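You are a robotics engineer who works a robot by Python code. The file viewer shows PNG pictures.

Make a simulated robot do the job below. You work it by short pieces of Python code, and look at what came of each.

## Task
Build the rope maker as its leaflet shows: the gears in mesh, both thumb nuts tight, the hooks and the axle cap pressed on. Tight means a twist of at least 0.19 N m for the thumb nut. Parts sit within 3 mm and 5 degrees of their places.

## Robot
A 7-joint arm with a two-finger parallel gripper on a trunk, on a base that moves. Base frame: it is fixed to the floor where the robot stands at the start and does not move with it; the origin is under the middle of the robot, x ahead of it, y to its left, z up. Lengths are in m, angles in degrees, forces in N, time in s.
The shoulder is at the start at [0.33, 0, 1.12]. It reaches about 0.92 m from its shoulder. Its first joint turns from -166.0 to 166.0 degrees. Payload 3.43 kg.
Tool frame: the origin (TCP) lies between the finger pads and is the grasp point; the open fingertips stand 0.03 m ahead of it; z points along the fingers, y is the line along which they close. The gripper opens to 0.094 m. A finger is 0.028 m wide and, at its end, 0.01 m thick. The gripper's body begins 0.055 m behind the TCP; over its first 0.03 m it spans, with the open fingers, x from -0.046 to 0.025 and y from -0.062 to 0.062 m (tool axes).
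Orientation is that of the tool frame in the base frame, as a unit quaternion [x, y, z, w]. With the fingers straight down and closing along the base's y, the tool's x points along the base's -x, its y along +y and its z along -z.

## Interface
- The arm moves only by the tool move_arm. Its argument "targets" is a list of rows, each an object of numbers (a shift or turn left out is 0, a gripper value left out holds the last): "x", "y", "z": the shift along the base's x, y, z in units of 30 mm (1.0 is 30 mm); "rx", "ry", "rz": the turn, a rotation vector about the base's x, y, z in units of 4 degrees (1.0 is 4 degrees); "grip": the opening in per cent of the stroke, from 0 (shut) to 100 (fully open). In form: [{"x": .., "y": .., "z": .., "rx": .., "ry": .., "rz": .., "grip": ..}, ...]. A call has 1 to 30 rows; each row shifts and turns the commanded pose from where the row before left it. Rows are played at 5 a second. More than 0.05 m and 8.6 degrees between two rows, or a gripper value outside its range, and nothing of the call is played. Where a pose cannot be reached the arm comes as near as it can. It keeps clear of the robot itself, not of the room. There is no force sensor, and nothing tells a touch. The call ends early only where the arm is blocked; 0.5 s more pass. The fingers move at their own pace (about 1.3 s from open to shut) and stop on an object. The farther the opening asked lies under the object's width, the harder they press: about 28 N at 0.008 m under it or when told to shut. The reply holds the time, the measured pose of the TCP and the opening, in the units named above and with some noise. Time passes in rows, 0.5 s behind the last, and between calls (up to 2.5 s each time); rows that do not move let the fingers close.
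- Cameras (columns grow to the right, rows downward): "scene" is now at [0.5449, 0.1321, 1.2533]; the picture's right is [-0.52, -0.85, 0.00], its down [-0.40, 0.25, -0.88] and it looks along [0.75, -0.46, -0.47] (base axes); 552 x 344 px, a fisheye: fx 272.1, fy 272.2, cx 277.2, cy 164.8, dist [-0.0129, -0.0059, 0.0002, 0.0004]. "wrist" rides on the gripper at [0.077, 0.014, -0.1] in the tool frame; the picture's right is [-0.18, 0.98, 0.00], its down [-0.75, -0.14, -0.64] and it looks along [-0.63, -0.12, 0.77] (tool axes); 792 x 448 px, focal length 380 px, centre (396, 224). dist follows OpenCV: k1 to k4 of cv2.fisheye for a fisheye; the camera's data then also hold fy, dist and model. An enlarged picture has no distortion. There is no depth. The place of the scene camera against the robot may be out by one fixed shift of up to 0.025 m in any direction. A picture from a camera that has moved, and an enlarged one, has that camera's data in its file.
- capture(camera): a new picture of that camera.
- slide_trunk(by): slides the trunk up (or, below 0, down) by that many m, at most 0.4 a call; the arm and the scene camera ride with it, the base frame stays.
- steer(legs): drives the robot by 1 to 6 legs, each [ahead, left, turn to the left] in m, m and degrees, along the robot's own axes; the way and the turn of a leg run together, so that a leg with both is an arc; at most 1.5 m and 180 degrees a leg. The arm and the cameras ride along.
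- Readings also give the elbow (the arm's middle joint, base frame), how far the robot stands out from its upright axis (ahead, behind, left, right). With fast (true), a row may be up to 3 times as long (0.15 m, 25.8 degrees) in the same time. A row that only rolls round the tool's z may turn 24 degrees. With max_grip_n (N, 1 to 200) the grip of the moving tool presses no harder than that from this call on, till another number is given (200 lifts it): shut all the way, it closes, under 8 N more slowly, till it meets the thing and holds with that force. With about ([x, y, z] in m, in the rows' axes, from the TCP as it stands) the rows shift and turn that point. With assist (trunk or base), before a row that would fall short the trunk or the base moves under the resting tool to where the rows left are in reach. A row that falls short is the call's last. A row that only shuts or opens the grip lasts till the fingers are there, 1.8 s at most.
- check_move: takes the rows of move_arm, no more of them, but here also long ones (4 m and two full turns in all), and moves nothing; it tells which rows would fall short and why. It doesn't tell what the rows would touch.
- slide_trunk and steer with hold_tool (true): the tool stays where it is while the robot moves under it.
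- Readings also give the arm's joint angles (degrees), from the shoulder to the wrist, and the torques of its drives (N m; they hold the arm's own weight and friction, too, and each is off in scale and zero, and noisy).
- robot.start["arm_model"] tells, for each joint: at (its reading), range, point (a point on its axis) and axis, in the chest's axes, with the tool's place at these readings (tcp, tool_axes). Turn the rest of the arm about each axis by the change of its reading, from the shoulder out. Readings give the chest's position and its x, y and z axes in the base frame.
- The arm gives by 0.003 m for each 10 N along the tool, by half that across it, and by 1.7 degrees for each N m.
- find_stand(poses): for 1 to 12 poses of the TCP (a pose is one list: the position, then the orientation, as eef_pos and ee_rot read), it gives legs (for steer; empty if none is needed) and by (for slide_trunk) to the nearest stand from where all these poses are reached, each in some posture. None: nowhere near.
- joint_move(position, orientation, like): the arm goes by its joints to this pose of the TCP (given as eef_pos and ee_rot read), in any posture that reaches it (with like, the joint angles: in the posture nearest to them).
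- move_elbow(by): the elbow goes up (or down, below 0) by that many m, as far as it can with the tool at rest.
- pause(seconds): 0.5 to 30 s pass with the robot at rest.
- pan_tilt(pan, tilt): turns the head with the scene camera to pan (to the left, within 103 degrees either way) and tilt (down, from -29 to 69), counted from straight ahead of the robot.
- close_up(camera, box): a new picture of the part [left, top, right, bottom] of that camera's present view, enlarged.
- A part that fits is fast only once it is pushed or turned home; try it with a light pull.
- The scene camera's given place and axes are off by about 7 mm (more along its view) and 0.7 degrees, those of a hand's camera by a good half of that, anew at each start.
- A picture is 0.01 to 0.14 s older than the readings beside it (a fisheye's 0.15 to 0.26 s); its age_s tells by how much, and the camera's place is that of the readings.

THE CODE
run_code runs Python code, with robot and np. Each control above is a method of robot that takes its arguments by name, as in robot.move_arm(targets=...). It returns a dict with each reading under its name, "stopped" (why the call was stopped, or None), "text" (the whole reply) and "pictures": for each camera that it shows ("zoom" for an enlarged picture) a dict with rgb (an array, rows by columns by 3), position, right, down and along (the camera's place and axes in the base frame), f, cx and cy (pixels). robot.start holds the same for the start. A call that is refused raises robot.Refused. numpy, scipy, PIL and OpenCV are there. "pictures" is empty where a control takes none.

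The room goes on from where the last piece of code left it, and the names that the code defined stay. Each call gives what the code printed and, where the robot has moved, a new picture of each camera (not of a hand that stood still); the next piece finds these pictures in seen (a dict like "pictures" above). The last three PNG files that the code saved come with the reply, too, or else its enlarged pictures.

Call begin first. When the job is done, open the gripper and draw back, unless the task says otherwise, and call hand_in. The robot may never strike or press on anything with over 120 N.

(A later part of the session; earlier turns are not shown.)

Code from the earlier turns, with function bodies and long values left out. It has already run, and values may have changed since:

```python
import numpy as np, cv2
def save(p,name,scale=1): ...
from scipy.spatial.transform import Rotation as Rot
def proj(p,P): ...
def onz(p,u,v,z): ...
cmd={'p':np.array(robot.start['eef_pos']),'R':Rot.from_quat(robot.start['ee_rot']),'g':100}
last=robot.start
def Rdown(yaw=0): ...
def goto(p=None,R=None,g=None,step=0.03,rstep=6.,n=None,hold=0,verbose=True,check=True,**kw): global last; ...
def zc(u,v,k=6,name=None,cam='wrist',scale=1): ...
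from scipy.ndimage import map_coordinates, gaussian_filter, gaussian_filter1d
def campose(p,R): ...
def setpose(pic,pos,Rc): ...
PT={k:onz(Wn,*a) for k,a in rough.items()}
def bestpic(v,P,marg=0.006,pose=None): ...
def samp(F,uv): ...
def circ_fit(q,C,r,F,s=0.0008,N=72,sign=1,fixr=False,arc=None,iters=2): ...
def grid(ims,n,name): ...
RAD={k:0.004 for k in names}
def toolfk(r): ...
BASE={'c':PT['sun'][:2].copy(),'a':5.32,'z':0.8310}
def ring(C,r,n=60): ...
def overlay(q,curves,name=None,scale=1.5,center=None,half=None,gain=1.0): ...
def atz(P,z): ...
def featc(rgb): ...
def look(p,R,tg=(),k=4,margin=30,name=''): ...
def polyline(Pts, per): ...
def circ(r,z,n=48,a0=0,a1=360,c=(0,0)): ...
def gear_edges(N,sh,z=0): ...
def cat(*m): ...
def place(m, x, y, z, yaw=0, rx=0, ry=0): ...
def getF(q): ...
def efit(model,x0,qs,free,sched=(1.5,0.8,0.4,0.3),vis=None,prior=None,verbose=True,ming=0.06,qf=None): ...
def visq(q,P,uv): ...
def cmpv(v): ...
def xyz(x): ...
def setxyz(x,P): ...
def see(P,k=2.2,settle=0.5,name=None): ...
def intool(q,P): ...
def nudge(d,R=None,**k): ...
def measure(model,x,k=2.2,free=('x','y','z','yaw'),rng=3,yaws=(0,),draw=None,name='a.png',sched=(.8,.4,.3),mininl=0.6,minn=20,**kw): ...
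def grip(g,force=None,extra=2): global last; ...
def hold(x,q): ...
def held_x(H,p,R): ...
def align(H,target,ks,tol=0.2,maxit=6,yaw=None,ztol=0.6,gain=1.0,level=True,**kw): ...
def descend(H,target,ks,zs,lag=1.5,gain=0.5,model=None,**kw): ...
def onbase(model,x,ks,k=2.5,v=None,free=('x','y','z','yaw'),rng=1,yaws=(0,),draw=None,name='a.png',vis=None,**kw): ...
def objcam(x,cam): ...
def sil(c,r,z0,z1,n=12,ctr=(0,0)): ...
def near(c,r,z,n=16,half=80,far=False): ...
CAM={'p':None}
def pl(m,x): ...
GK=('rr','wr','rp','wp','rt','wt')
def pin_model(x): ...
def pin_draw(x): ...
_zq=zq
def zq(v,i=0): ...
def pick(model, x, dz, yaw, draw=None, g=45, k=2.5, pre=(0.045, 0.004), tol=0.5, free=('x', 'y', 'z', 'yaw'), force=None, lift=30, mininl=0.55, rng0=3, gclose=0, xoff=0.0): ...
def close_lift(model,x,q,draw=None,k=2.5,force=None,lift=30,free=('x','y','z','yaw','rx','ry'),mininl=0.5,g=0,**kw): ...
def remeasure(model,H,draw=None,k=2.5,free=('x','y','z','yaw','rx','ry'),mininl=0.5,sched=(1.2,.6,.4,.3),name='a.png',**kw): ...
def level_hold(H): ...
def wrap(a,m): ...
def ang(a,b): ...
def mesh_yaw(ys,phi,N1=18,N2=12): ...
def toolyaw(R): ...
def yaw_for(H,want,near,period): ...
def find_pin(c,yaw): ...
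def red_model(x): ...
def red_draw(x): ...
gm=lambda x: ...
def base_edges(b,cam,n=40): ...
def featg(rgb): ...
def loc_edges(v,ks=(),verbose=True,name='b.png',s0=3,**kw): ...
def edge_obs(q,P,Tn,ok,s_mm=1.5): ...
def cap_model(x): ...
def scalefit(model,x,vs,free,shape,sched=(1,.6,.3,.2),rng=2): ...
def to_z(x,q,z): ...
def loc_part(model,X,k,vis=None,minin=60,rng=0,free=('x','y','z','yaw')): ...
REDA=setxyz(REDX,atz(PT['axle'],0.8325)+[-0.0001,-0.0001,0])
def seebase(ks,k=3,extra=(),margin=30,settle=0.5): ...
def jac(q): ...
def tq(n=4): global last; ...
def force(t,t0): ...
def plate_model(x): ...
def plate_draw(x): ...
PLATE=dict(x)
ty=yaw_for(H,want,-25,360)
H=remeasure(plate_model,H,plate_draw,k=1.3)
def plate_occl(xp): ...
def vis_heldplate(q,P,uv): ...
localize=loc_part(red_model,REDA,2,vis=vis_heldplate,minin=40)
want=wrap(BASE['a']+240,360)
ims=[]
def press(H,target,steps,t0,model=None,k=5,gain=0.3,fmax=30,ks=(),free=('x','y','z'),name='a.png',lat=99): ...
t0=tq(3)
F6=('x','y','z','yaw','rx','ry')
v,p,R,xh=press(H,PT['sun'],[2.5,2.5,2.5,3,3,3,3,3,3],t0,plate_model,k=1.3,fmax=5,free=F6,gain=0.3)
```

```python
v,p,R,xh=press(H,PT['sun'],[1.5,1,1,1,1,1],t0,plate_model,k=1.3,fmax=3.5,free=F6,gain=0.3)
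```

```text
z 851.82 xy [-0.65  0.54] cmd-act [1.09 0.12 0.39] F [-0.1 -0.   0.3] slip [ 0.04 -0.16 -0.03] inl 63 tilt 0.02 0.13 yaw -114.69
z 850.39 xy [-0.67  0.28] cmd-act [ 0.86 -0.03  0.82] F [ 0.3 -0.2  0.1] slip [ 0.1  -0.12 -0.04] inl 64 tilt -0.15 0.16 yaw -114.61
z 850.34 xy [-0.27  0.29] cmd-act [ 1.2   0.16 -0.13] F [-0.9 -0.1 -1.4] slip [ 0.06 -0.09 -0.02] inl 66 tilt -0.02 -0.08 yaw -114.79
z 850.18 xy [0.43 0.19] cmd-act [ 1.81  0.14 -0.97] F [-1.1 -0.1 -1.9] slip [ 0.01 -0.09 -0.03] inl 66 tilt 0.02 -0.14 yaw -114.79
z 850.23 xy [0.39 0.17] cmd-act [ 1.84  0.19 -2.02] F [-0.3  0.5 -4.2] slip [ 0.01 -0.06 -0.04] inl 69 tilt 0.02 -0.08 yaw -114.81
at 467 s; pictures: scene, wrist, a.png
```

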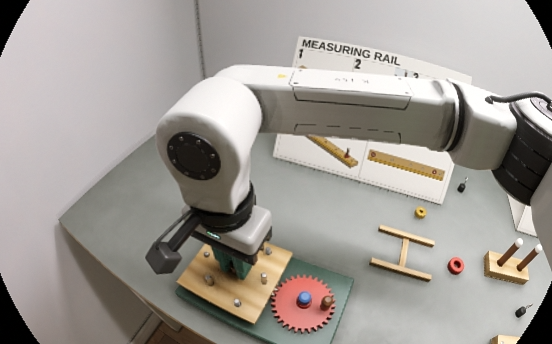

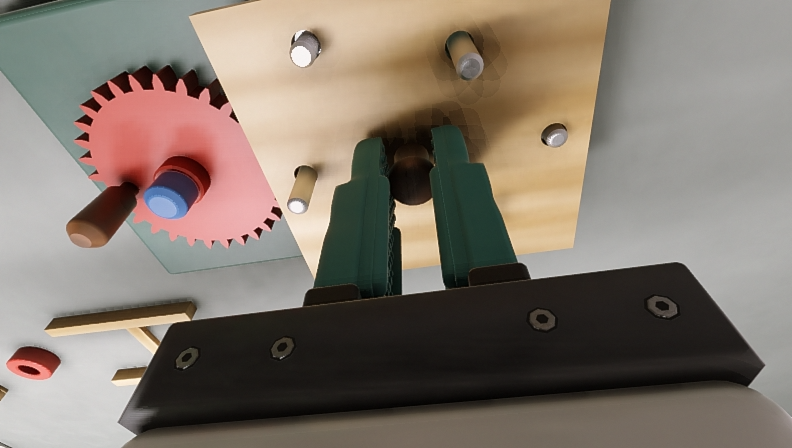

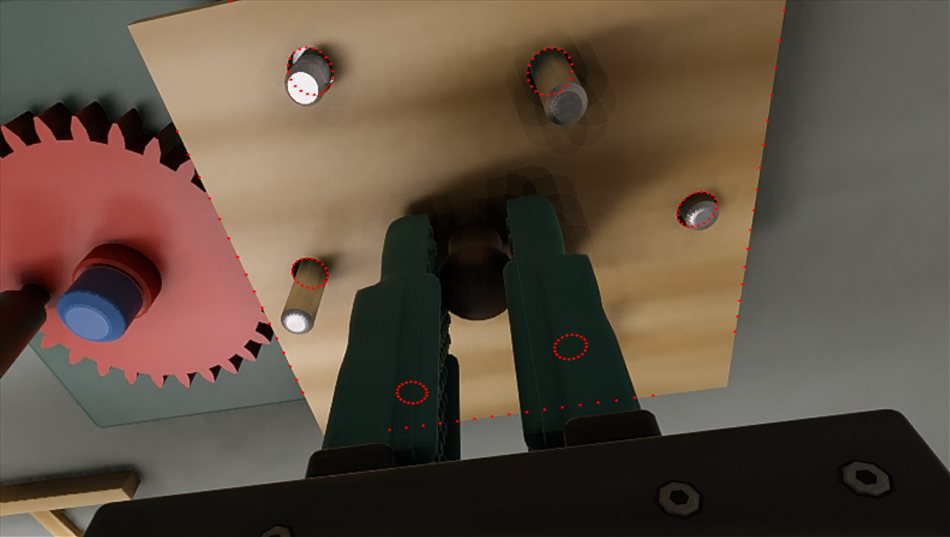

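```python
nudge([0,0,1.8],verbose=False); grip(32)
nudge([0,0,35],step=0.008,verbose=False)
goto([1.175,0.43,1.0],Rdown(-60),step=0.02,verbose=False)
xp=dict(xh); xp.update(rx=0,ry=0)
def loc_plate_first(name):
    v=seebase(['studN','studF'],k=4,margin=15); p,R=loc_edges(v,name=None)
    x,_=onbase(plate_model,xp,[],v=v,k=1.6,draw=plate_draw,name=name,rng=0)
    for k in ('studN','studF'):
        q=bestpic(v,PT[k],0.004)
        if q is None or q['f']<1000: continue
        res=circ_fit(q,PT[k],RAD[k],featc(q['rgb']),s=0.0008,sign=0); print(k,(res['C']-PT[k])*1e3,res['r'],res['inl'])
    return v,x
v,x1=loc_plate_first('a.png'); print((xyz(x1)-PT['sun'])*1e3)
```

```text
t=468.5 p=[1.1857 0.4582 0.8852] dp(mm)=[ 0.1 -0.8  0.3] dR=[-0.2   0.16  0.08] open=0.0306 q=[15.8, 90.8, -93.1, 94.9, -89.4, 87.0, -76.4] tq=[-0.32, 18.36, 10.55, 1.81, 0.59, 0.07, -0.16]
edges [ 0 27 24  7] med 0.014 tool-fk [-0.01 -0.05 -0.66] rot [0.02 0.01 0.08]
{'x': 1185.02, 'y': 458.45, 'z': 851.16, 'yaw': -114.62} sd [0.03 0.04 0.09 0.02] n 91 inl 49 med 0.104
studF [0.1958 0.0497 0.    ] 0.00301008179130864 0.9722222222222222
[ 0.6432 -0.4041 20.1037]
at 472 s; pictures: scene, wrist, a.png
```

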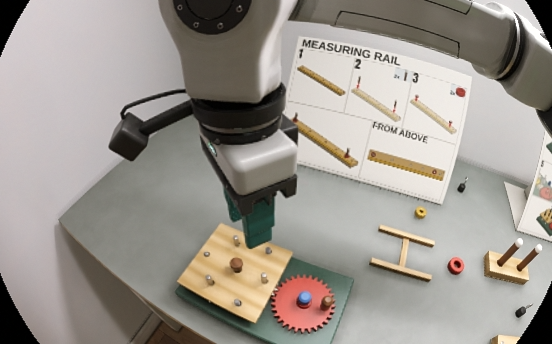

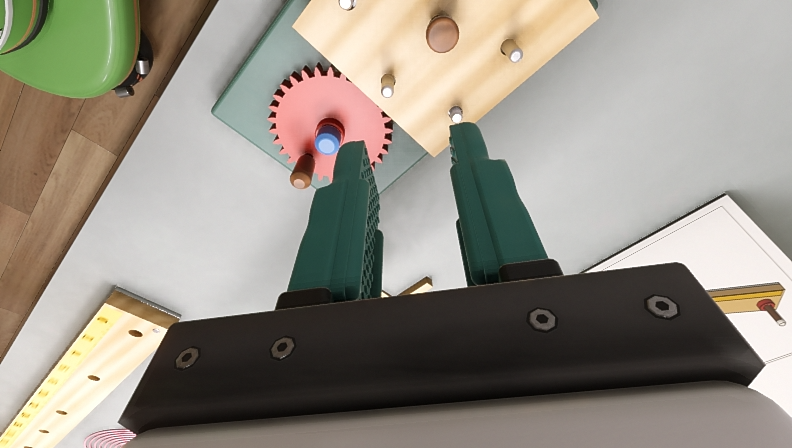

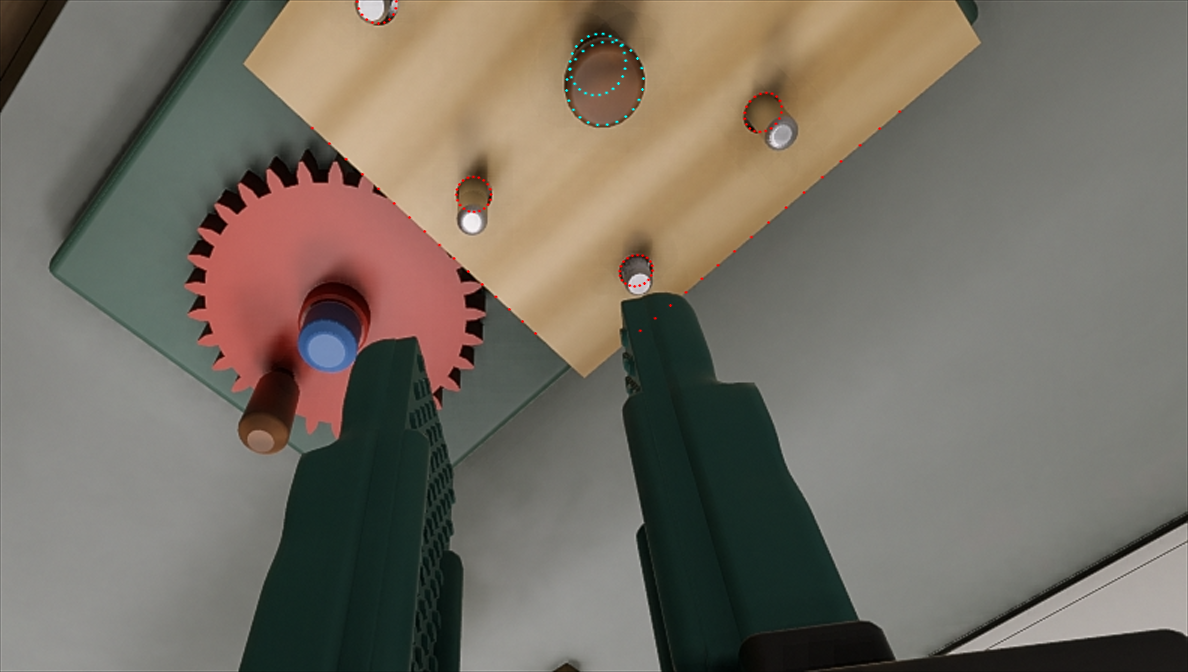

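```python
def outline(x): return pl(polyline(np.array([[-70,-64,0],[62,-64,0],[62,64,0],[-70,64,0.]]),[30]*4),x)
for k in ('pF','pN','pR'): PT['s'+k[1]]=atz(PT[k],0.8711); RAD['s'+k[1]]=0.00395
vs=[]
for p_,yw in (([1.135,0.47,0.99],-25),([1.20,0.51,0.99],-115),([1.225,0.43,0.99],-200)):
    goto(p_,Rdown(yw),g=100,verbose=False)
    v=seebase(['studN','studF','sF','sN','sR'],k=4,margin=15); uv=proj(zq(v,None),atz(PT['sun'],0.85)); v['z'].append(zc(*uv,1.7)); vs.append(v)
grid([v['full']['rgb'] for v in vs],2,'a.png')
def joint_fit(vs):
    x=dict(px=xp['x'],py=xp['y'],pz=850.2,pyaw=xp['yaw'],sz=871.1)
    for k in 'FNR': x[k+'x'],x[k+'y']=PT['s'+k][:2]*1e3
    for i in range(len(vs)):
        for a in 'xyzuvw': x['c%d%s'%(i,a)]=0.
    def model(x):
        m=[outline(dict(x=x['px'],y=x['py'],z=x['pz'],yaw=x['pyaw']))]
        m+=[place(circ(3.95,0,24),x[k+'x'],x[k+'y'],x['sz']) for k in 'FNR']
        m+=[place(circ(2.98,0,24),*(PT[k]*1e3)) for k in ('studN','studF')]
        return cat(*m)
    def qf(x,qs):
        out=[]
        for i,j in qs:
            v=vs[i]; pos,Rc=campose(*toolfk(v['r'])); d=np.array([x['c%d%s'%(i,a)] for a in 'xyzuvw'])
            vv=dict(v); vv['pos']=pos+d[:3]*1e-3; vv['Rc']=Rot.from_rotvec(d[3:],degrees=True).as_matrix()@Rc; out.append(_zq(vv,j))
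        return out
    qs=[(i,j) for i,v in enumerate(vs) for j in range(len(v['z']))]
    prior={}
    for i in range(len(vs)):
        for a,s in zip('xyzuvw',(.5,.5,.8,.06,.06,.1)): prior['c%d%s'%(i,a)]=(0,s*0.4)
    free=[k for k in x]
    x=efit(model,x,qs,free,sched=(1.2,.7,.4,.3),vis=visq,prior=prior,qf=qf,verbose=False)
    print({k:round(v,2) for k,v in x.items()})
    return x,model,qf(x,qs)
JX,jm,Q=joint_fit(vs)
ims=[]
for q in Q:
    if q['f']>1000:
        for k in 'FNR':
            P=np.array([JX[k+'x'],JX[k+'y'],JX['sz']])/1e3; uv=proj(q,P)
            if 30<uv[0]<760 and 30<uv[1]<418: ims.append(overlay(q,[jm(JX)[0]],scale=2,center=P,half=50))
grid(ims,5,'b.png')
```

```text
{'px': 1185.05, 'py': 458.06, 'pz': 850.43, 'pyaw': -114.66, 'sz': 871.18, 'Fx': 1229.27, 'Fy': 462.99, 'Nx': 1158.44, 'Ny': 495.49, 'Rx': 1165.87, 'Ry': 417.86, 'c0x': 0.26, 'c0y': -0.42, 'c0z': -0.59, 'c0u': -0.05, 'c0v': -0.02, 'c0w': -0.02, 'c1x': 0.13, 'c1y': -0.03, 'c1z': -0.47, 'c1u': 0.02, 'c1v': -0.0, 'c1w': 0.01, 'c2x': 0.04, 'c2y': 0.31, 'c2z': -0.86, 'c2u': 0.01, 'c2v': -0.02, 'c2w': 0.05, '_n': 1388, '_inl': 1215, '_med': 0.03}
at 482 s; pictures: scene, wrist, a.png, b.png
```

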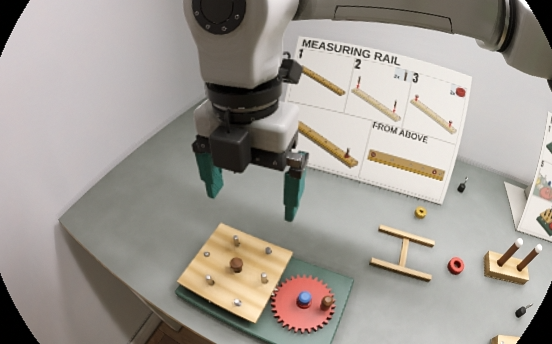

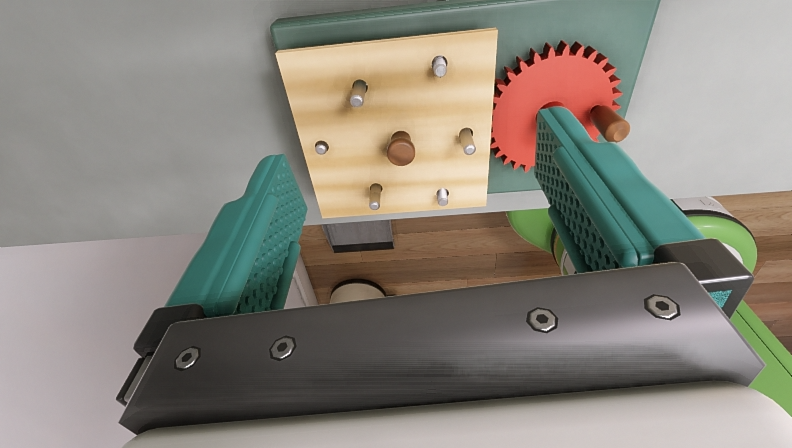

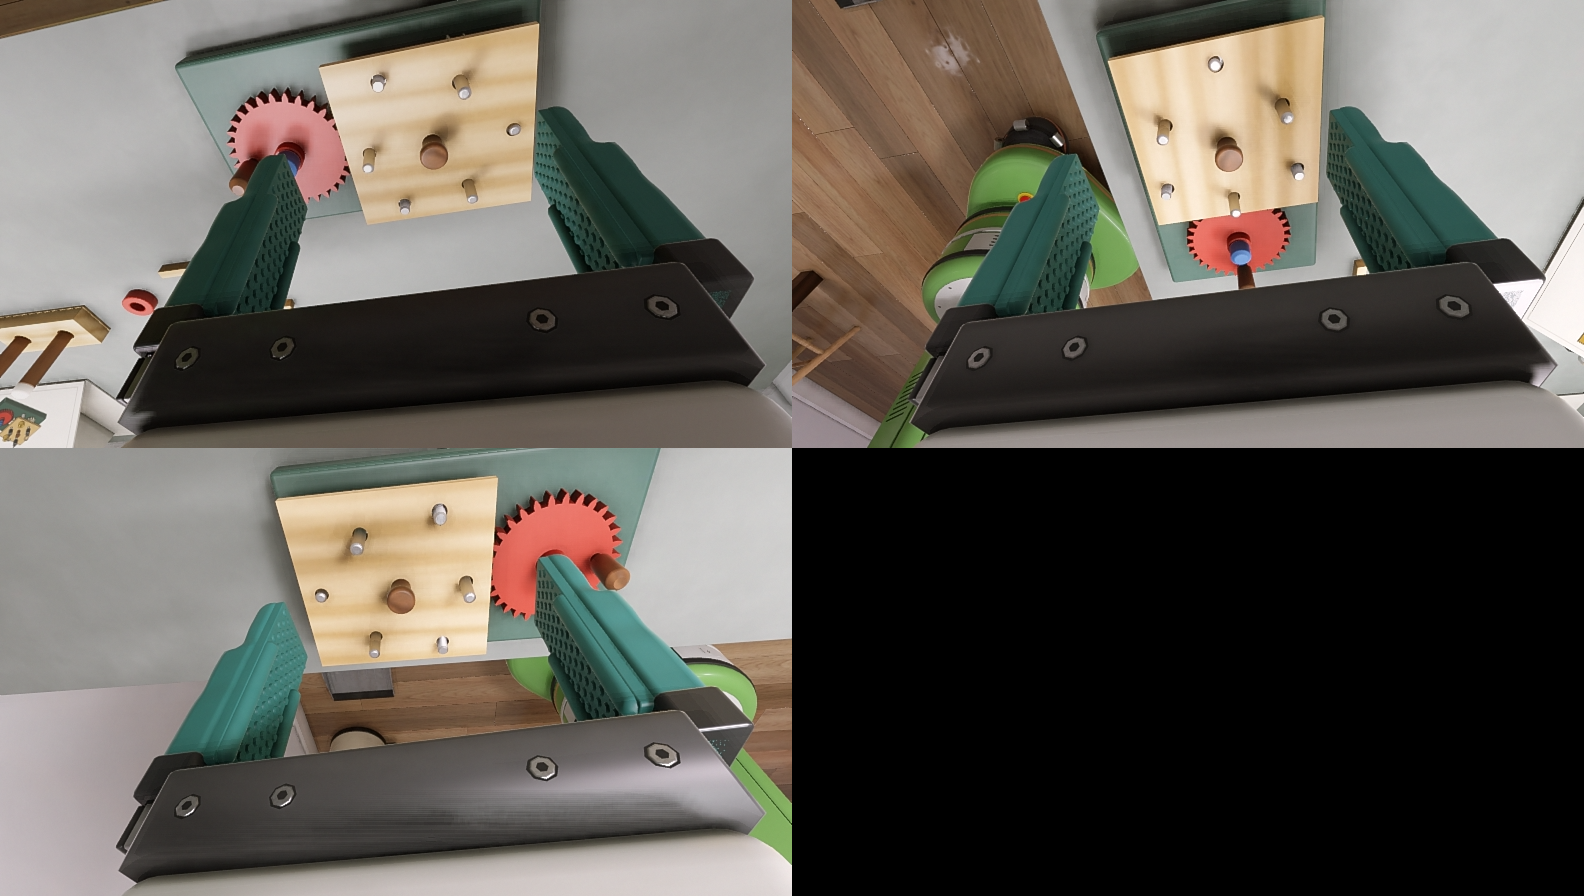

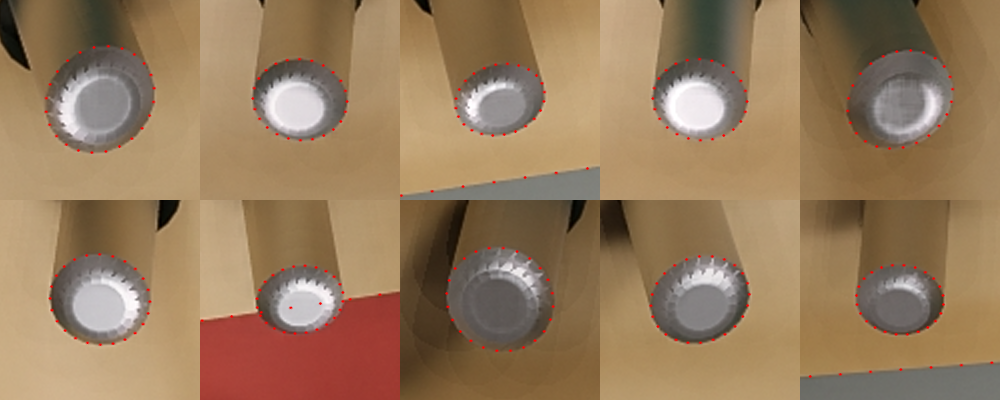

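```python
PX=dict(PLATE); PX.update(x=JX['px'],y=JX['py'],z=JX['pz'],yaw=JX['pyaw'],rx=0,ry=0)
ims=[]
for q in Q:
    if q['f']>1000:
        for k in ('pF','pN','pR','postN','postF'):
            P=atz(PT[k],0.8504); uv=proj(q,P)
            if 45<uv[0]<745 and 45<uv[1]<400: ims.append(overlay(q,[plate_model(PX)[0],ring(P,0.004,20)],scale=2.4,center=P,half=55,gain=1.3))
grid(ims,6,'a.png')
```

```text
at 482 s; pictures: a.png
```

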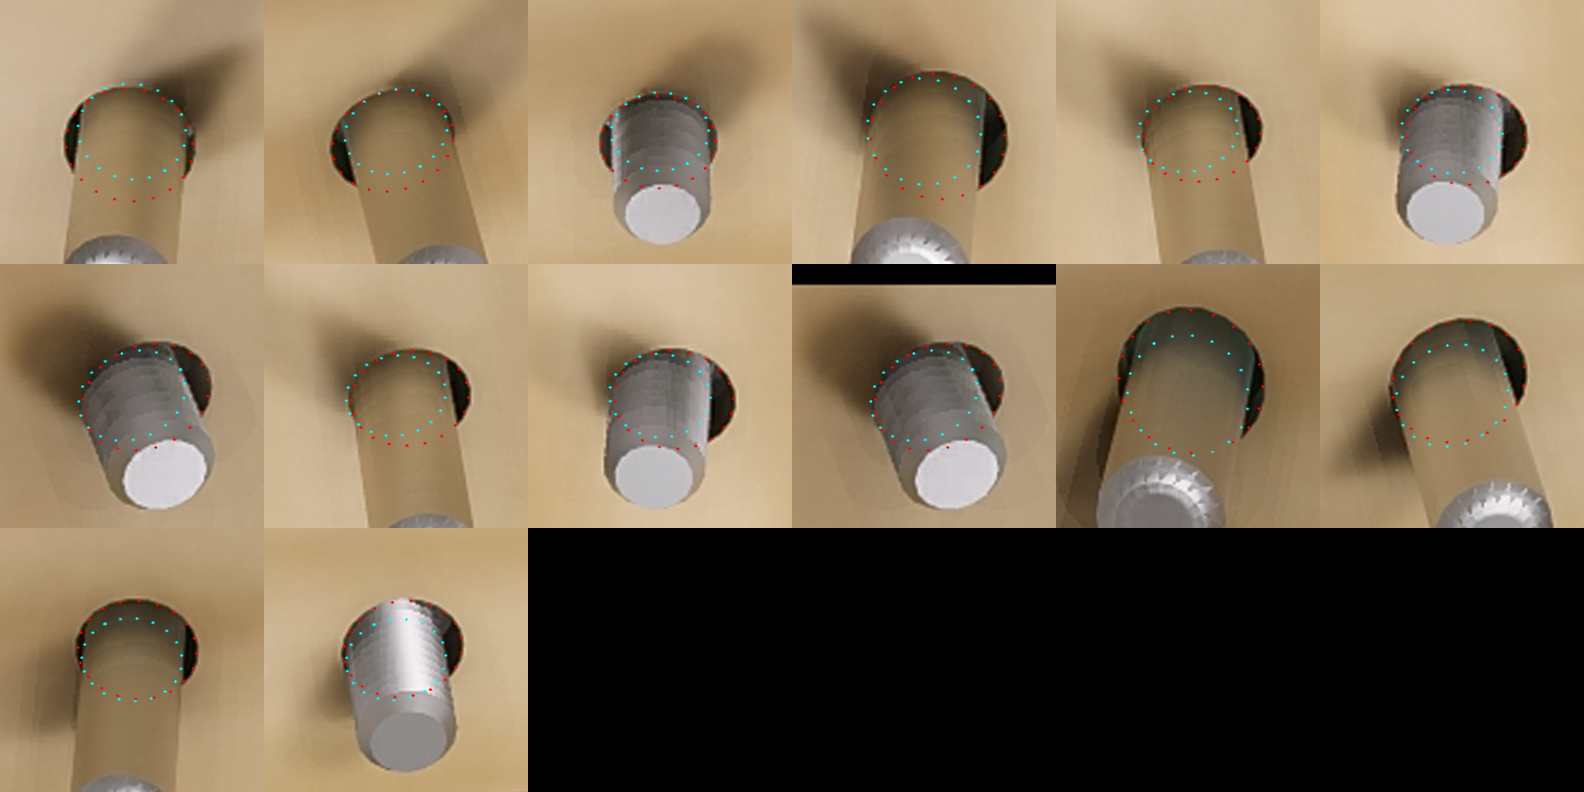

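```python
for k in 'FNR': PT['s'+k]=np.array([JX[k+'x'],JX[k+'y'],JX['sz']])/1e3
def loc_gen(circles,outl=None,red=False,vis=None,minin=25):
    def f(v,ks=(),verbose=True,name='b.png',**kw):
        pos,Rc=campose(*toolfk(v['r'])); v['pos'],v['Rc']=pos,Rc
        m=[place(circ(RAD[k]*1e3,0,30),*(PT[k]*1e3)) for k in circles]
        if outl is not None: m.append(outline(outl))
        if red: m.append(pl(gear_edges(30,[REDA[k] for k in GK]),REDA))
        M_=cat(*m); nred=len(m[-1][0]) if red else 0
        def vis2(q,P,uv):
            o=(vis or visq)(q,P,uv)
            if red: o[-nred:]&=~plate_occl(PX)(q,P[-nred:])
            return o
        def qf(x,qs):
            vv=dict(v); vv['pos']=pos+np.array([x['x'],x['y'],x['z']])*1e-3; vv['Rc']=Rot.from_rotvec([x['u'],x['v'],x['w']],degrees=True).as_matrix()@Rc
            return [_zq(vv,j) for j in qs]
        qs=list(range(len(v['z'])))+([None] if outl is not None or red else [])
        x=dict(x=0.,y=0.,z=0.,u=0.,v=0.,w=0.)
        # coarse search
        Q=qf(x,qs); g=np.arange(-2,2.01,0.25); D=np.stack(np.meshgrid(g,g,[0.],indexing='ij'),-1).reshape(-1,1,3); S=0
        for q in Q:
            F=getF(q); G=np.sqrt(sum(cv2.Sobel(F[...,c],cv2.CV_32F,1,0)**2+cv2.Sobel(F[...,c],cv2.CV_32F,0,1)**2 for c in range(3))); G=gaussian_filter(np.minimum(G,4),1.2)
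            P=M_[0][vis2(q,M_[0],None)]; uv=proj(q,P); Hh,Ww=G.shape; P=P[(uv[:,0]>10)&(uv[:,0]<Ww-10)&(uv[:,1]>10)&(uv[:,1]<Hh-10)]
            if len(P): S=S+samp(G,proj(q,P-D*1e-3)).sum(1)
        i=np.argmax(S); x['x'],x['y']=D[i,0,:2]
        x=efit(lambda x:M_,x,qs,list('xyzuvw'),sched=(.7,.4,.3),vis=vis2,prior=dict(z=(0,.5),u=(0,.03),v=(0,.03),w=(0,.1)),qf=qf,verbose=verbose)
        Q=qf(x,qs); v['pos']=Q[0]['position']; v['Rc']=np.c_[Q[0]['right'],Q[0]['down'],Q[0]['along']]; v['obs']={}; v['fit']=x
        if name: grid([overlay(q,[M_[0]],scale=0.75) for q in Q],2,name)
        if x['_inl']<minin: raise RuntimeError('bad loc %d'%x['_inl'])
        return Q[0]['tool']
    return f
goto(atz(PT['sun'],0.97),Rdown(-25),g=32,verbose=False)
goto(atz(xyz(PX),0.915),step=0.01,verbose=False)
localize=loc_gen(['studN','sN','sR']); ks=['studN','sN','sR']
def servo_tool(target,ks,tol=0.4,ztol=0.8,maxit=6,gain=0.85):
    for i in range(maxit):
        v=seebase(ks); p,R=localize(v,ks,verbose=False); e=(np.array(target)-p)*1e3; print('tool err',np.round(e,2),v['fit']['_inl'])
        if (np.hypot(*e[:2])<tol and abs(e[2])<ztol) or i==maxit-1: break
        nudge(e*(gain if np.linalg.norm(e)<3 else 1),step=0.005,verbose=False)
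    return v,p,R
v,p,R=servo_tool(xyz(PX)+[0,0,0.035],ks)
```

```text
tool err [  2.15  -2.69 -29.88] 82
tool err [ 0.87 -0.99  1.64] 81
tool err [0.71 0.   0.9 ] 81
tool err [-0.5  -0.06 -0.71] 84
tool err [ 0.3   0.92 -0.25] 79
tool err [ 0.16 -0.16  1.1 ] 82
at 496 s; pictures: scene, wrist, b.png
```

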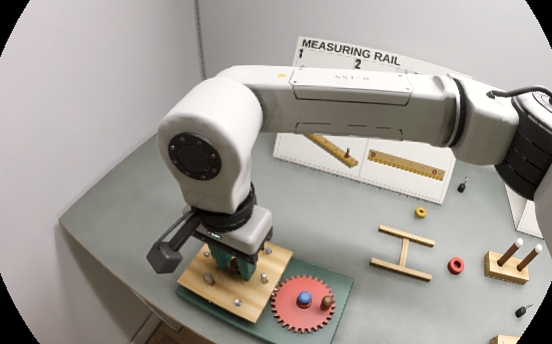

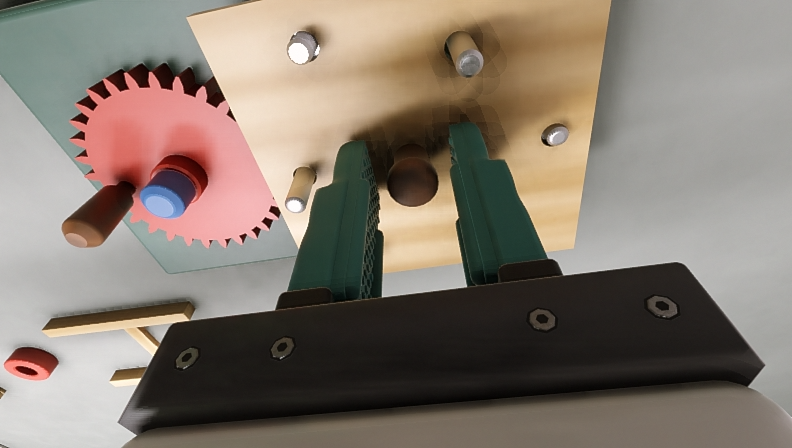

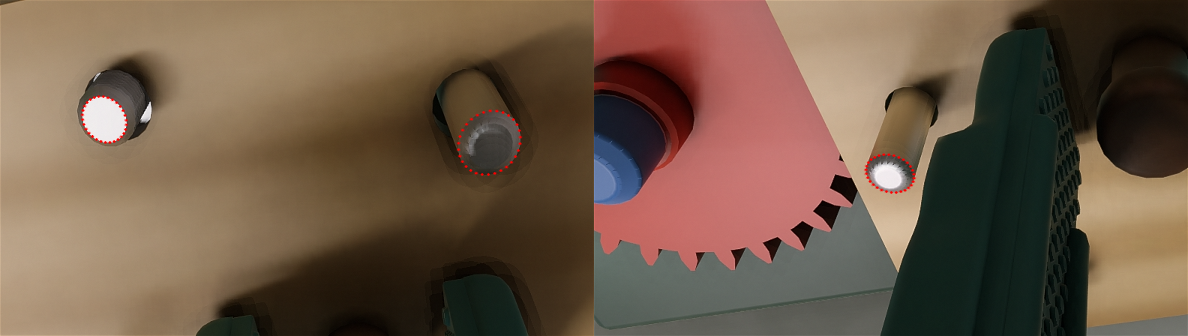

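```python
def plate_now(ks):
    v=seebase(ks); p,R=localize(v,ks,verbose=False,name=None)
    v['z'].append(zc(400,150,1.3)); q=zq(v,-1)
    x=efit(outline,PX,[q],['x','y','yaw'],vis=visq,sched=(1.5,.8,.4),verbose=False)
    print('plate off',np.round((xyz(x)-PT['sun'])[:2]*1e3,2),'dyaw',round(x['yaw']-wrap(BASE['a']+240,360),2),'inl',x['_inl'],x['_n'],'cmd-act',np.round((cmd['p']-p)*1e3,2)); return x
x=plate_now(ks)
grip(0); x=plate_now(ks)
for i in range(6):
    e=(PT['sun']-xyz(x))[:2]*1e3
    if np.linalg.norm(e)<0.35: break
    nudge([e[0]*.7,e[1]*.7,0],verbose=False); x=plate_now(ks)
grip(32); x=plate_now(ks)
```

```text
plate off [ 0.78 -0.83] dyaw 0.17 inl 66 71 cmd-act [ 3.47 -2.94  2.11]
t=498.1 p=[1.1848 0.459  0.8842] dp(mm)=[-3.6  3.7 -2.3] dR=[-0.02 -0.11  0.04] open=0.0175 q=[15.8, 91.9, -94.7, 95.0, -88.6, 85.2, -76.2] tq=[-0.51, 18.18, 10.39, 1.62, 0.62, 0.11, -0.15]
plate off [ 0.73 -0.66] dyaw 0.14 inl 57 70 cmd-act [ 3.23 -3.    2.56]
plate off [ 0.73 -0.66] dyaw 0.14 inl 54 70 cmd-act [ 2.72 -2.54  2.56]
plate off [ 0.43 -0.58] dyaw 0.14 inl 38 71 cmd-act [ 3.01 -2.12  2.08]
plate off [ 0.68 -0.88] dyaw 0.14 inl 33 55 cmd-act [ 2.88 -2.3   1.42]
plate off [-0.39 -0.18] dyaw 0.18 inl 40 70 cmd-act [ 3.13 -1.67  2.15]
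plate off [0.29 0.77] dyaw 0.16 inl 39 71 cmd-act [ 3.02 -2.49  1.82]
plate off [ 0.44 -0.28] dyaw 0.18 inl 39 69 cmd-act [ 3.41 -1.96  1.41]
t=505.7 p=[1.1835 0.4596 0.8843] dp(mm)=[-3.1  2.8 -2.2] dR=[0.   0.   0.04] open=0.0305 q=[15.8, 92.1, -94.6, 95.3, -88.5, 85.2, -75.8] tq=[-0.28, 17.86, 10.56, 1.64, 0.59, 0.08, -0.14]
plate off [-0.68 -0.17] dyaw 0.2 inl 67 70 cmd-act [ 3.19 -2.14  1.27]
at 506 s; pictures: scene, wrist, 1530_zoom.png, 1531_zoom.png, 1532_zoom.png
```

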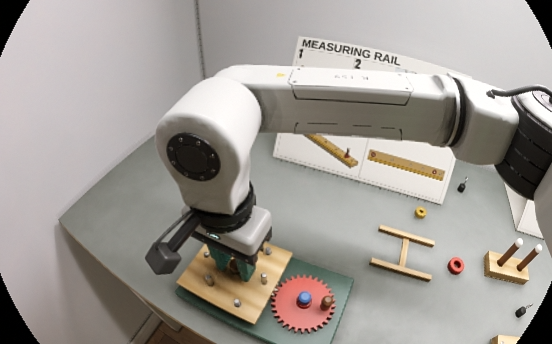

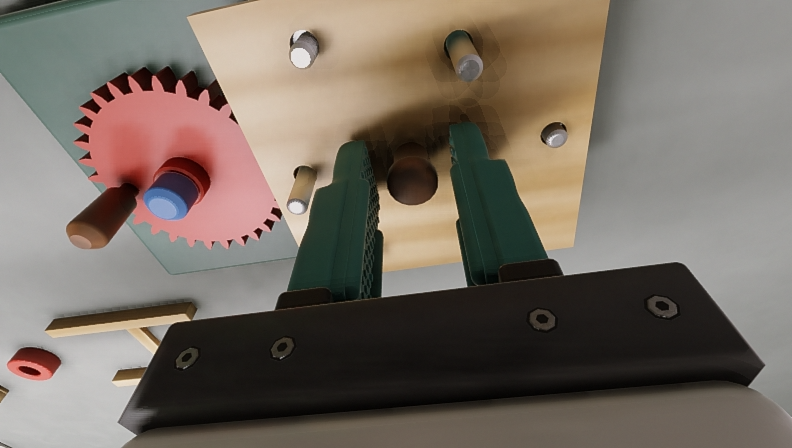

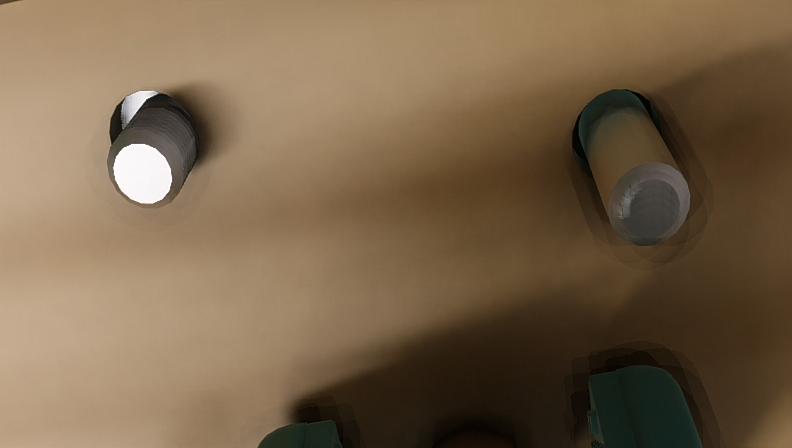

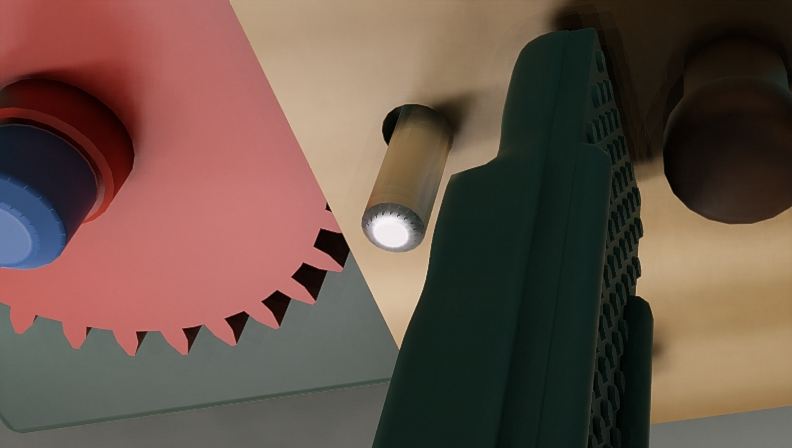

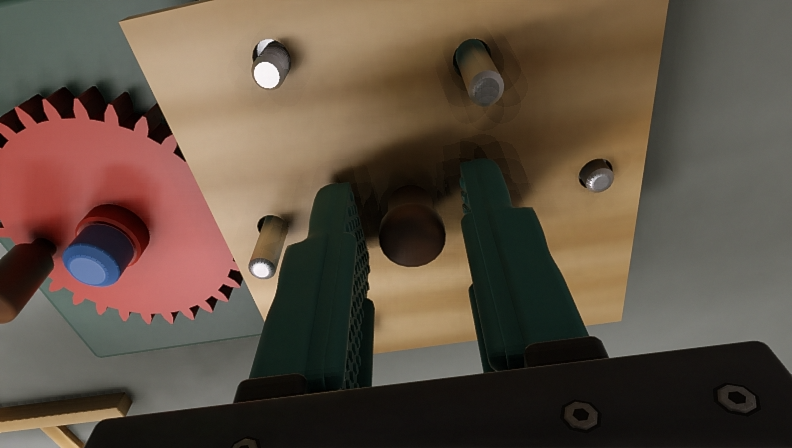

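```python
for i in range(5):
    e=(PT['sun']-xyz(x))[:2]*1e3
    if np.linalg.norm(e)<0.45: break
    grip(0,extra=0); nudge([e[0]*.3,e[1]*.3,0],verbose=False); 
    xx=plate_now(ks); e=(PT['sun']-xyz(xx))[:2]*1e3
    for j in range(3):
        if np.linalg.norm(e)<0.4: break
        nudge([e[0]*.25,e[1]*.25,0],verbose=False); xx=plate_now(ks); e=(PT['sun']-xyz(xx))[:2]*1e3
    robot.move_arm(targets=[{'z':-0.05}]); cmd['p'][2]-=0.0015
    grip(32,extra=0); nudge([0,0,1.5],verbose=False); x=plate_now(ks)
PX=dict(x); z=zc(380,100,2,'a.png')
```

```text
t=507.2 p=[1.1837 0.4596 0.8839] dp(mm)=[-2.9  2.8 -2.6] dR=[0.   0.   0.04] open=0.0177 q=[15.7, 92.0, -94.7, 95.2, -88.5, 85.2, -75.9] tq=[-0.21, 18.11, 10.46, 1.69, 0.63, 0.08, -0.15]
plate off [0.28 0.28] dyaw 0.31 inl 37 69 cmd-act [ 2.98 -2.29  1.2 ]
t=509.5 p=[1.1846 0.4609 0.8829] dp(mm)=[-2.2  4.1 -2.1] dR=[0.   0.   0.04] open=0.0305 q=[15.5, 92.0, -94.7, 94.9, -88.5, 85.2, -76.0] tq=[-0.35, 18.07, 10.64, 1.79, 0.58, 0.07, -0.14]
plate off [-0.07  1.01] dyaw 0.19 inl 67 69 cmd-act [ 3.38 -2.17  1.55]
t=511.5 p=[1.1837 0.4588 0.8849] dp(mm)=[-3.1  2.  -1.6] dR=[0.   0.   0.04] open=0.0176 q=[15.7, 92.1, -94.6, 95.2, -88.4, 85.3, -75.9] tq=[-0.28, 18.11, 10.42, 1.54, 0.62, 0.15, -0.15]
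plate off [-0.45  0.24] dyaw 0.25 inl 63 68 cmd-act [ 3.13 -2.66  0.86]
plate off [-0.91 -0.53] dyaw 0.24 inl 65 68 cmd-act [ 3.65 -1.93  0.89]
plate off [-0.8 -0.5] dyaw 0.27 inl 63 67 cmd-act [ 3.81 -1.83  0.86]
plate off [-0.84 -0.5 ] dyaw 0.23 inl 65 68 cmd-act [ 3.99 -1.68  0.91]
t=516.3 p=[1.1838 0.4599 0.8826] dp(mm)=[-3.6  3.2 -2.4] dR=[-0.11  0.02  0.04] open=0.0306 q=[15.8, 91.9, -94.8, 95.2, -88.6, 85.1, -75.9] tq=[-0.25, 17.92, 10.61, 1.78, 0.57, 0.07, -0.16]
plate off [-0.63 -0.54] dyaw 0.24 inl 65 70 cmd-act [ 3.63 -1.82  1.65]
t=518.3 p=[1.1836 0.4587 0.8846] dp(mm)=[-3.8  2.  -1.9] dR=[-0.11  0.02  0.04] open=0.0176 q=[15.8, 92.1, -94.6, 95.2, -88.4, 85.3, -75.8] tq=[-0.89, 17.82, 9.94, 2.34, 0.87, 0.14, -0.15]
plate off [-0.95 -0.26] dyaw 0.08 inl 67 69 cmd-act [ 3.91 -1.68  1.11]
plate off [-0.66  0.49] dyaw 0.08 inl 62 69 cmd-act [ 3.84 -2.32  1.08]
plate off [ 0.61 -0.49] dyaw 0.13 inl 63 69 cmd-act [ 2.88 -1.52  1.08]
plate off [-0.22 -0.53] dyaw 0.11 inl 66 69 cmd-act [ 3.34 -1.3   1.17]
t=523.7 p=[1.1838 0.4587 0.8827] dp(mm)=[-4.   1.7 -2.3] dR=[-0.25 -0.06  0.04] open=0.0307 q=[15.8, 92.0, -94.8, 95.2, -88.6, 85.1, -76.0] tq=[-0.23, 17.84, 10.47, 1.47, 0.54, 0.04, -0.18]
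plate off [-0.58 -0.47] dyaw 0.11 inl 66 68 cmd-act [ 3.71 -2.41  0.95]
t=525.8 p=[1.1837 0.4583 0.8837] dp(mm)=[-4.1  1.3 -2.8] dR=[-0.11  0.02  0.04] open=0.0174 q=[15.6, 92.1, -94.7, 95.0, -88.4, 85.3, -76.0] tq=[-0.3, 18.1, 10.59, 1.71, 0.55, 0.03, -0.15]
plate off [-0.04  0.51] dyaw 0.14 inl 64 69 cmd-act [ 3.72 -2.31  1.25]
plate off [1.03 0.52] dyaw 0.14 inl 67 69 cmd-act [ 2.66 -2.43  1.3 ]
plate off [1.03 0.49] dyaw 0.13 inl 67 69 cmd-act [ 2.34 -2.52  1.35]
plate off [0.23 0.56] dyaw 0.13 inl 66 68 cmd-act [ 2.81 -2.68  1.34]
t=530.7 p=[1.185  0.4576 0.8822] dp(mm)=[-2.5  0.9 -2.8] dR=[-0.22  0.05 -0.07] open=0.0305 q=[15.8, 91.9, -94.9, 95.0, -88.5, 85.1, -76.2] tq=[-0.3, 18.01, 10.59, 1.84, 0.57, 0.07, -0.15]
plate off [0.02 0.3 ] dyaw 0.1 inl 58 69 cmd-act [ 3.5  -2.23  2.58]
at 532 s; pictures: scene, wrist, a.png
```

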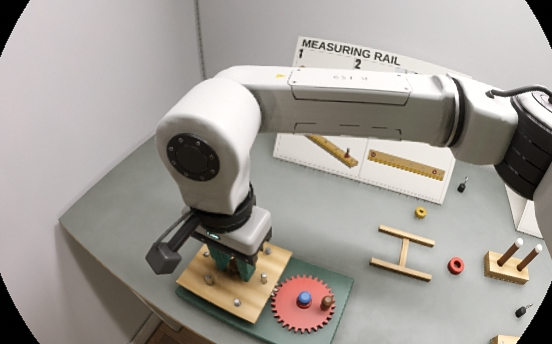

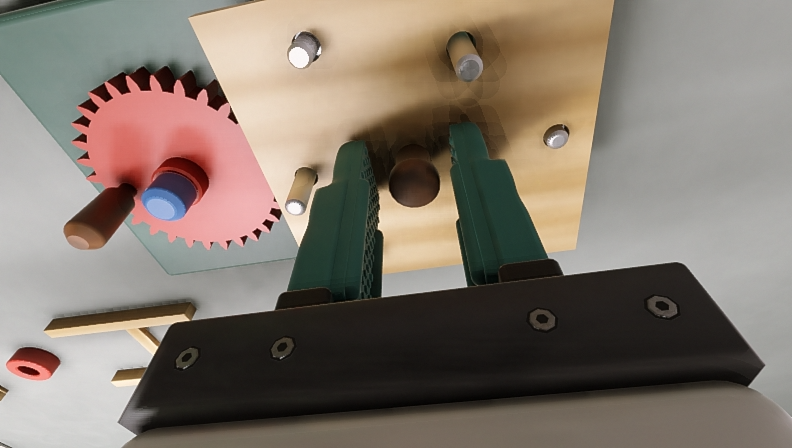

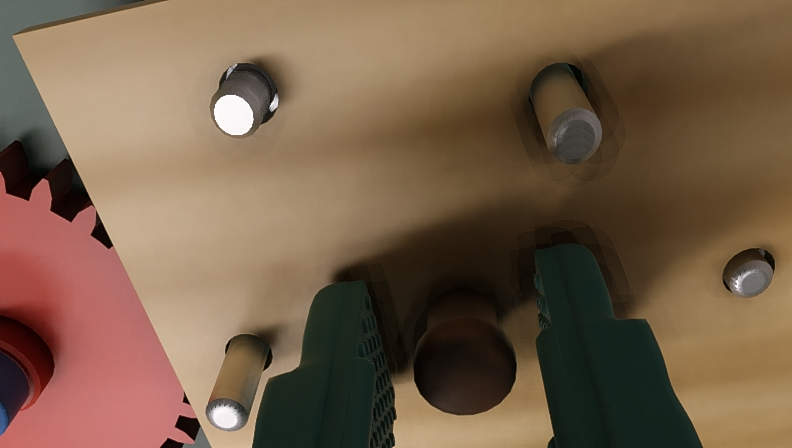

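```python
nudge([0,0,40],step=0.008,verbose=False)
def survey():
    global vs,JX,PX,xp
    vs=[]
    for p_,yw in (([1.135,0.47,0.99],-25),([1.20,0.51,0.99],-115),([1.225,0.43,0.99],-200)):
        goto(p_,Rdown(yw),g=100,verbose=False)
        v=seebase(['studN','studF','sF','sN','sR'],k=4,margin=15); uv=proj(zq(v,None),atz(PT['sun'],0.85)); v['z'].append(zc(*uv,1.7)); vs.append(v)
    xp=dict(PX); JX,jm,Q=joint_fit(vs)
    for k in 'FNR': PT['s'+k]=np.array([JX[k+'x'],JX[k+'y'],JX['sz']])/1e3
    PX.update(x=JX['px'],y=JX['py'],z=JX['pz'],yaw=JX['pyaw'])
goto(atz(cmd['p'],0.97),verbose=False)
survey(); print(xyz(PX)-PT['sun'])
n1=np.array([1.3193,0.0955,0.812])
goto([1.25,0.25,0.98],Rdown(-115),g=45,verbose=False)
goto([1.30,0.105,0.95],Rdown(-115),verbose=False)
va=look(atz(n1,0.90),Rdown(-115),[n1],k=5); save(va['z'][0],'a.png',1.5)
vb=look(atz(n1,0.90),Rdown(-25),[n1],k=5); save(vb['z'][0],'b.png',1.5)
```

```text
{'px': 1184.52, 'py': 459.18, 'pz': 850.43, 'pyaw': -114.7, 'sz': 871.16, 'Fx': 1229.26, 'Fy': 462.99, 'Nx': 1158.45, 'Ny': 495.52, 'Rx': 1165.6, 'Ry': 417.97, 'c0x': 0.27, 'c0y': -0.01, 'c0z': -0.57, 'c0u': -0.01, 'c0v': -0.01, 'c0w': 0.02, 'c1x': 0.25, 'c1y': -0.25, 'c1z': -0.99, 'c1u': -0.02, 'c1v': 0.01, 'c1w': -0.05, 'c2x': 0.01, 'c2y': 0.5, 'c2z': 1.39, 'c2u': 0.05, 'c2v': 0.02, 'c2w': 0.11, '_n': 1380, '_inl': 1202, '_med': 0.03}
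[0.0001 0.0003 0.0194]
t=550.4 p=[1.315  0.0956 0.8966] dp(mm)=[-4.3  0.1 -3.4] dR=[-0.06  0.1   0.09] open=0.042 q=[52.6, 94.9, -98.6, 80.1, -83.7, 82.5, -38.6] tq=[-0.28, 20.73, 10.37, 1.24, 0.58, 0.07, -0.13]
t=554.3 p=[1.3166 0.0978 0.8982] dp(mm)=[-2.7  2.3 -1.8] dR=[ 0.    0.   -0.18] open=0.042 q=[52.4, 93.6, -96.6, 79.9, -85.3, 84.1, -128.0] tq=[-0.3, 20.46, 10.24, 1.35, 0.59, 0.08, -0.11]
at 554 s; pictures: scene, wrist, a.png, b.png
```

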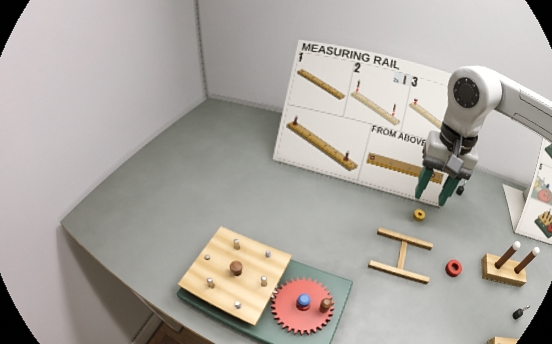

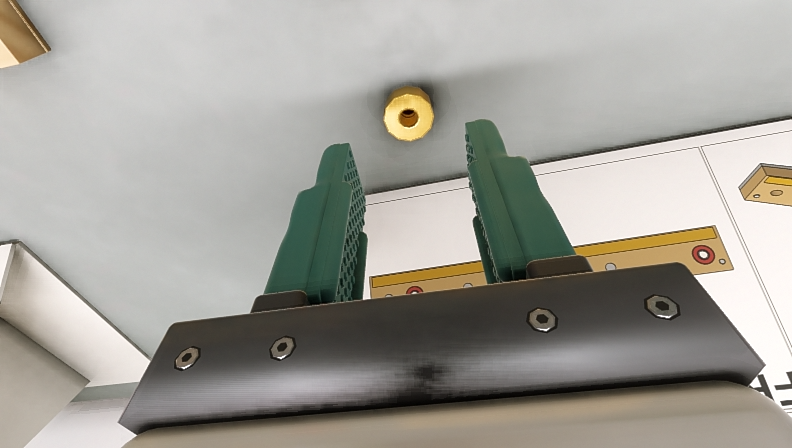

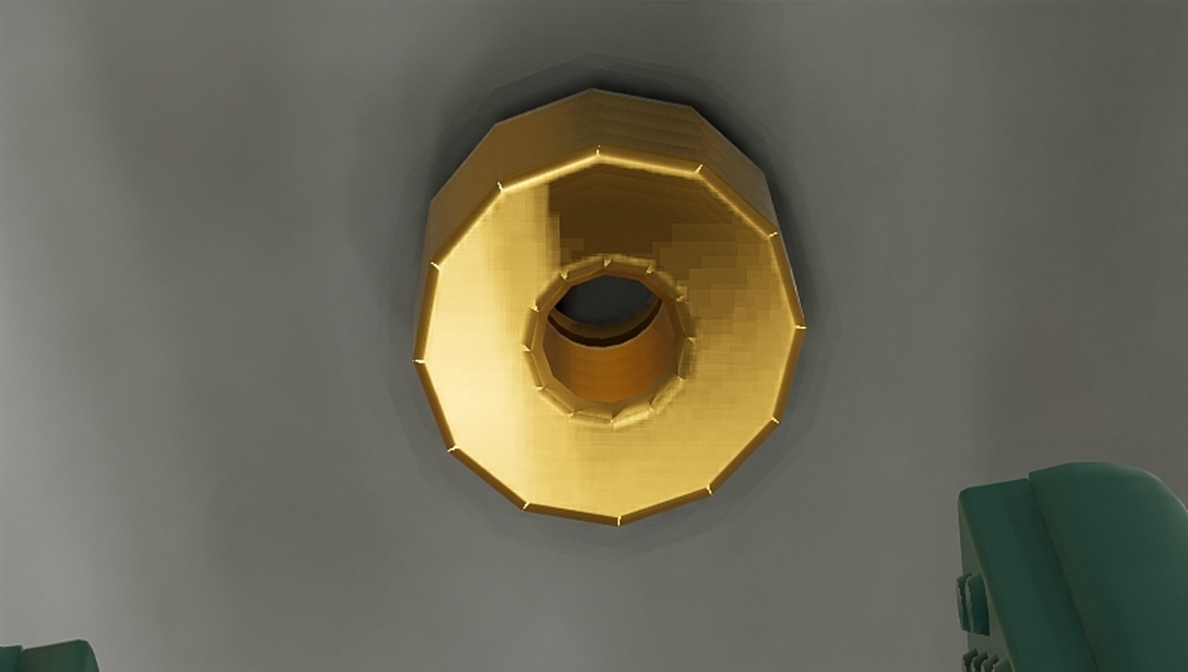

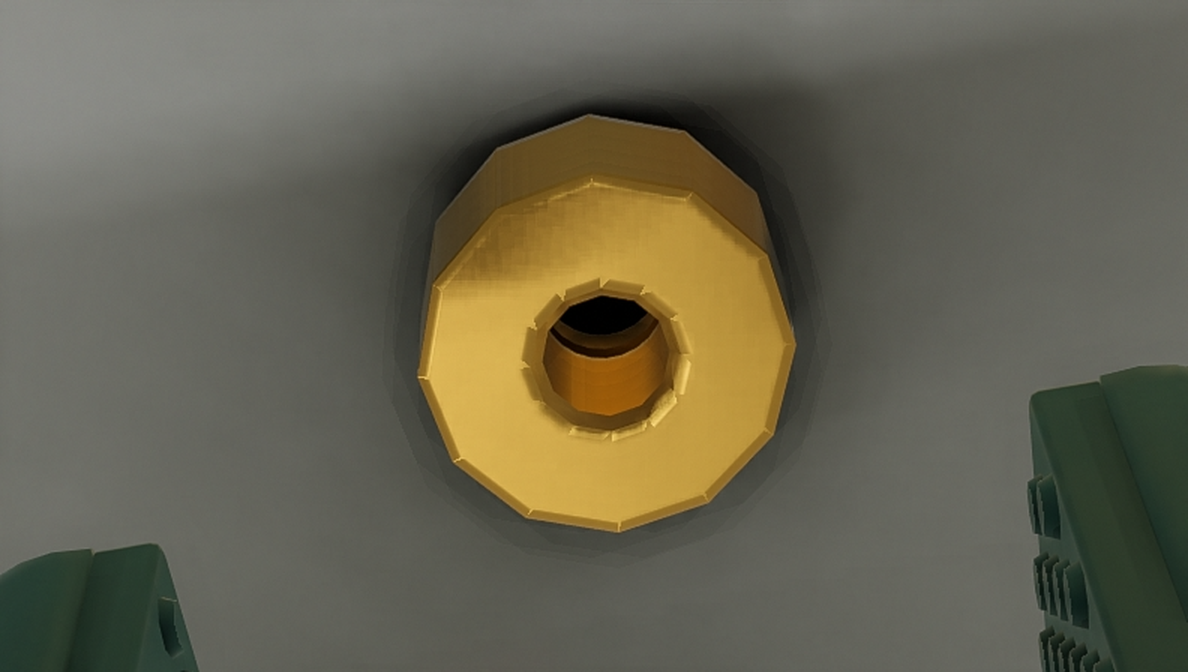

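```python
cmd['p']=cmd['p']-np.array([0.0031,-0.0017,0.0018])
def poly12(R_,z): a=np.radians(np.arange(12)*30.); return np.c_[R_*np.cos(a),R_*np.sin(a),z+0*a]
def nut_model(x):
    c=objcam(x,CAM['p']); top=polyline(poly12(x['R'],x['h']),[4]*12); bot=polyline(poly12(x['R'],x['h0']),[4]*12)
    if 'sel' not in CAM or CAM['sel'][0] is None: pass
    return pl(cat(top,bot),x)
def nutvis(q,P,uv):
    o=visq(q,P,uv); B=P[48:]; c=B.mean(0); n=np.repeat(B.reshape(12,4,3).mean(1)-c,4,0); d=q['position']-B
    cs=(n[:,:2]*d[:,:2]).sum(1)/np.linalg.norm(n[:,:2],axis=1)/np.linalg.norm(d[:,:2],axis=1)
    o[48:]&=cs>0.3; return o
_visq=visq
def visq(q,P,uv):
    o=_visq(q,P,uv)
    if CAM.get('nut') and len(P)==96:
        B=P[48:]; c=B.mean(0); n=np.repeat(B.reshape(12,4,3).mean(1)-c,4,0); d=q['position']-B
        o[48:]&=(n[:,:2]*d[:,:2]).sum(1)/np.linalg.norm(n[:,:2],axis=1)/np.linalg.norm(d[:,:2],axis=1)>0.3
    return o
CAM['nut']=True
q=zq(vb); c=onz(q,607/1.5,357/1.5,0.812); e=onz(q,796/1.5,345/1.5,0.812); e2=onz(q,419/1.5,378/1.5,0.812); c=(e+e2)/2; print(c,np.linalg.norm(e-e2)/2)
x=dict(x=c[0]*1e3,y=c[1]*1e3,z=800.3,R=13,h=11.5,h0=0.3,yaw=float(np.degrees(np.arctan2(*(e-c)[[1,0]]))),rx=0,ry=0)
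x,res=scalefit(nut_model,x,[va,vb],['x','y','z','h','yaw'],['R','h'])
ims=[]
for q,xi in res:
    CAM['p']=q['position']; P=nut_model(xi)[0]; ims.append(overlay(q,[P[visq(q,P,None)],pl(circ(4.3,xi['h']-.5),xi)[0]],scale=2,center=xyz(xi)+[0,0,.007],half=175))
grid(ims,2,'a.png')
```

```text
[1.3213 0.0952 0.812 ] 0.013089935171494128
{'x': 1318.5, 'y': 91.91, 'z': 791.23, 'h': 13.67, 'yaw': 59.55} sd [0.02 0.05 0.18 0.08 0.33] n 64 inl 56 med 0.017
{'x': 1320.46, 'y': 95.63, 'z': 802.76, 'h': 11.38, 'yaw': 59.56} sd [0.04 0.03 0.14 0.06 0.28] n 64 inl 64 med 0.004
scale 0.966 [[1319.722    94.3217  798.2165]
 [1318.0258   97.0981  809.4211]]
{'R': 12.56, 'h': 12.1}
at 554 s; pictures: a.png
```

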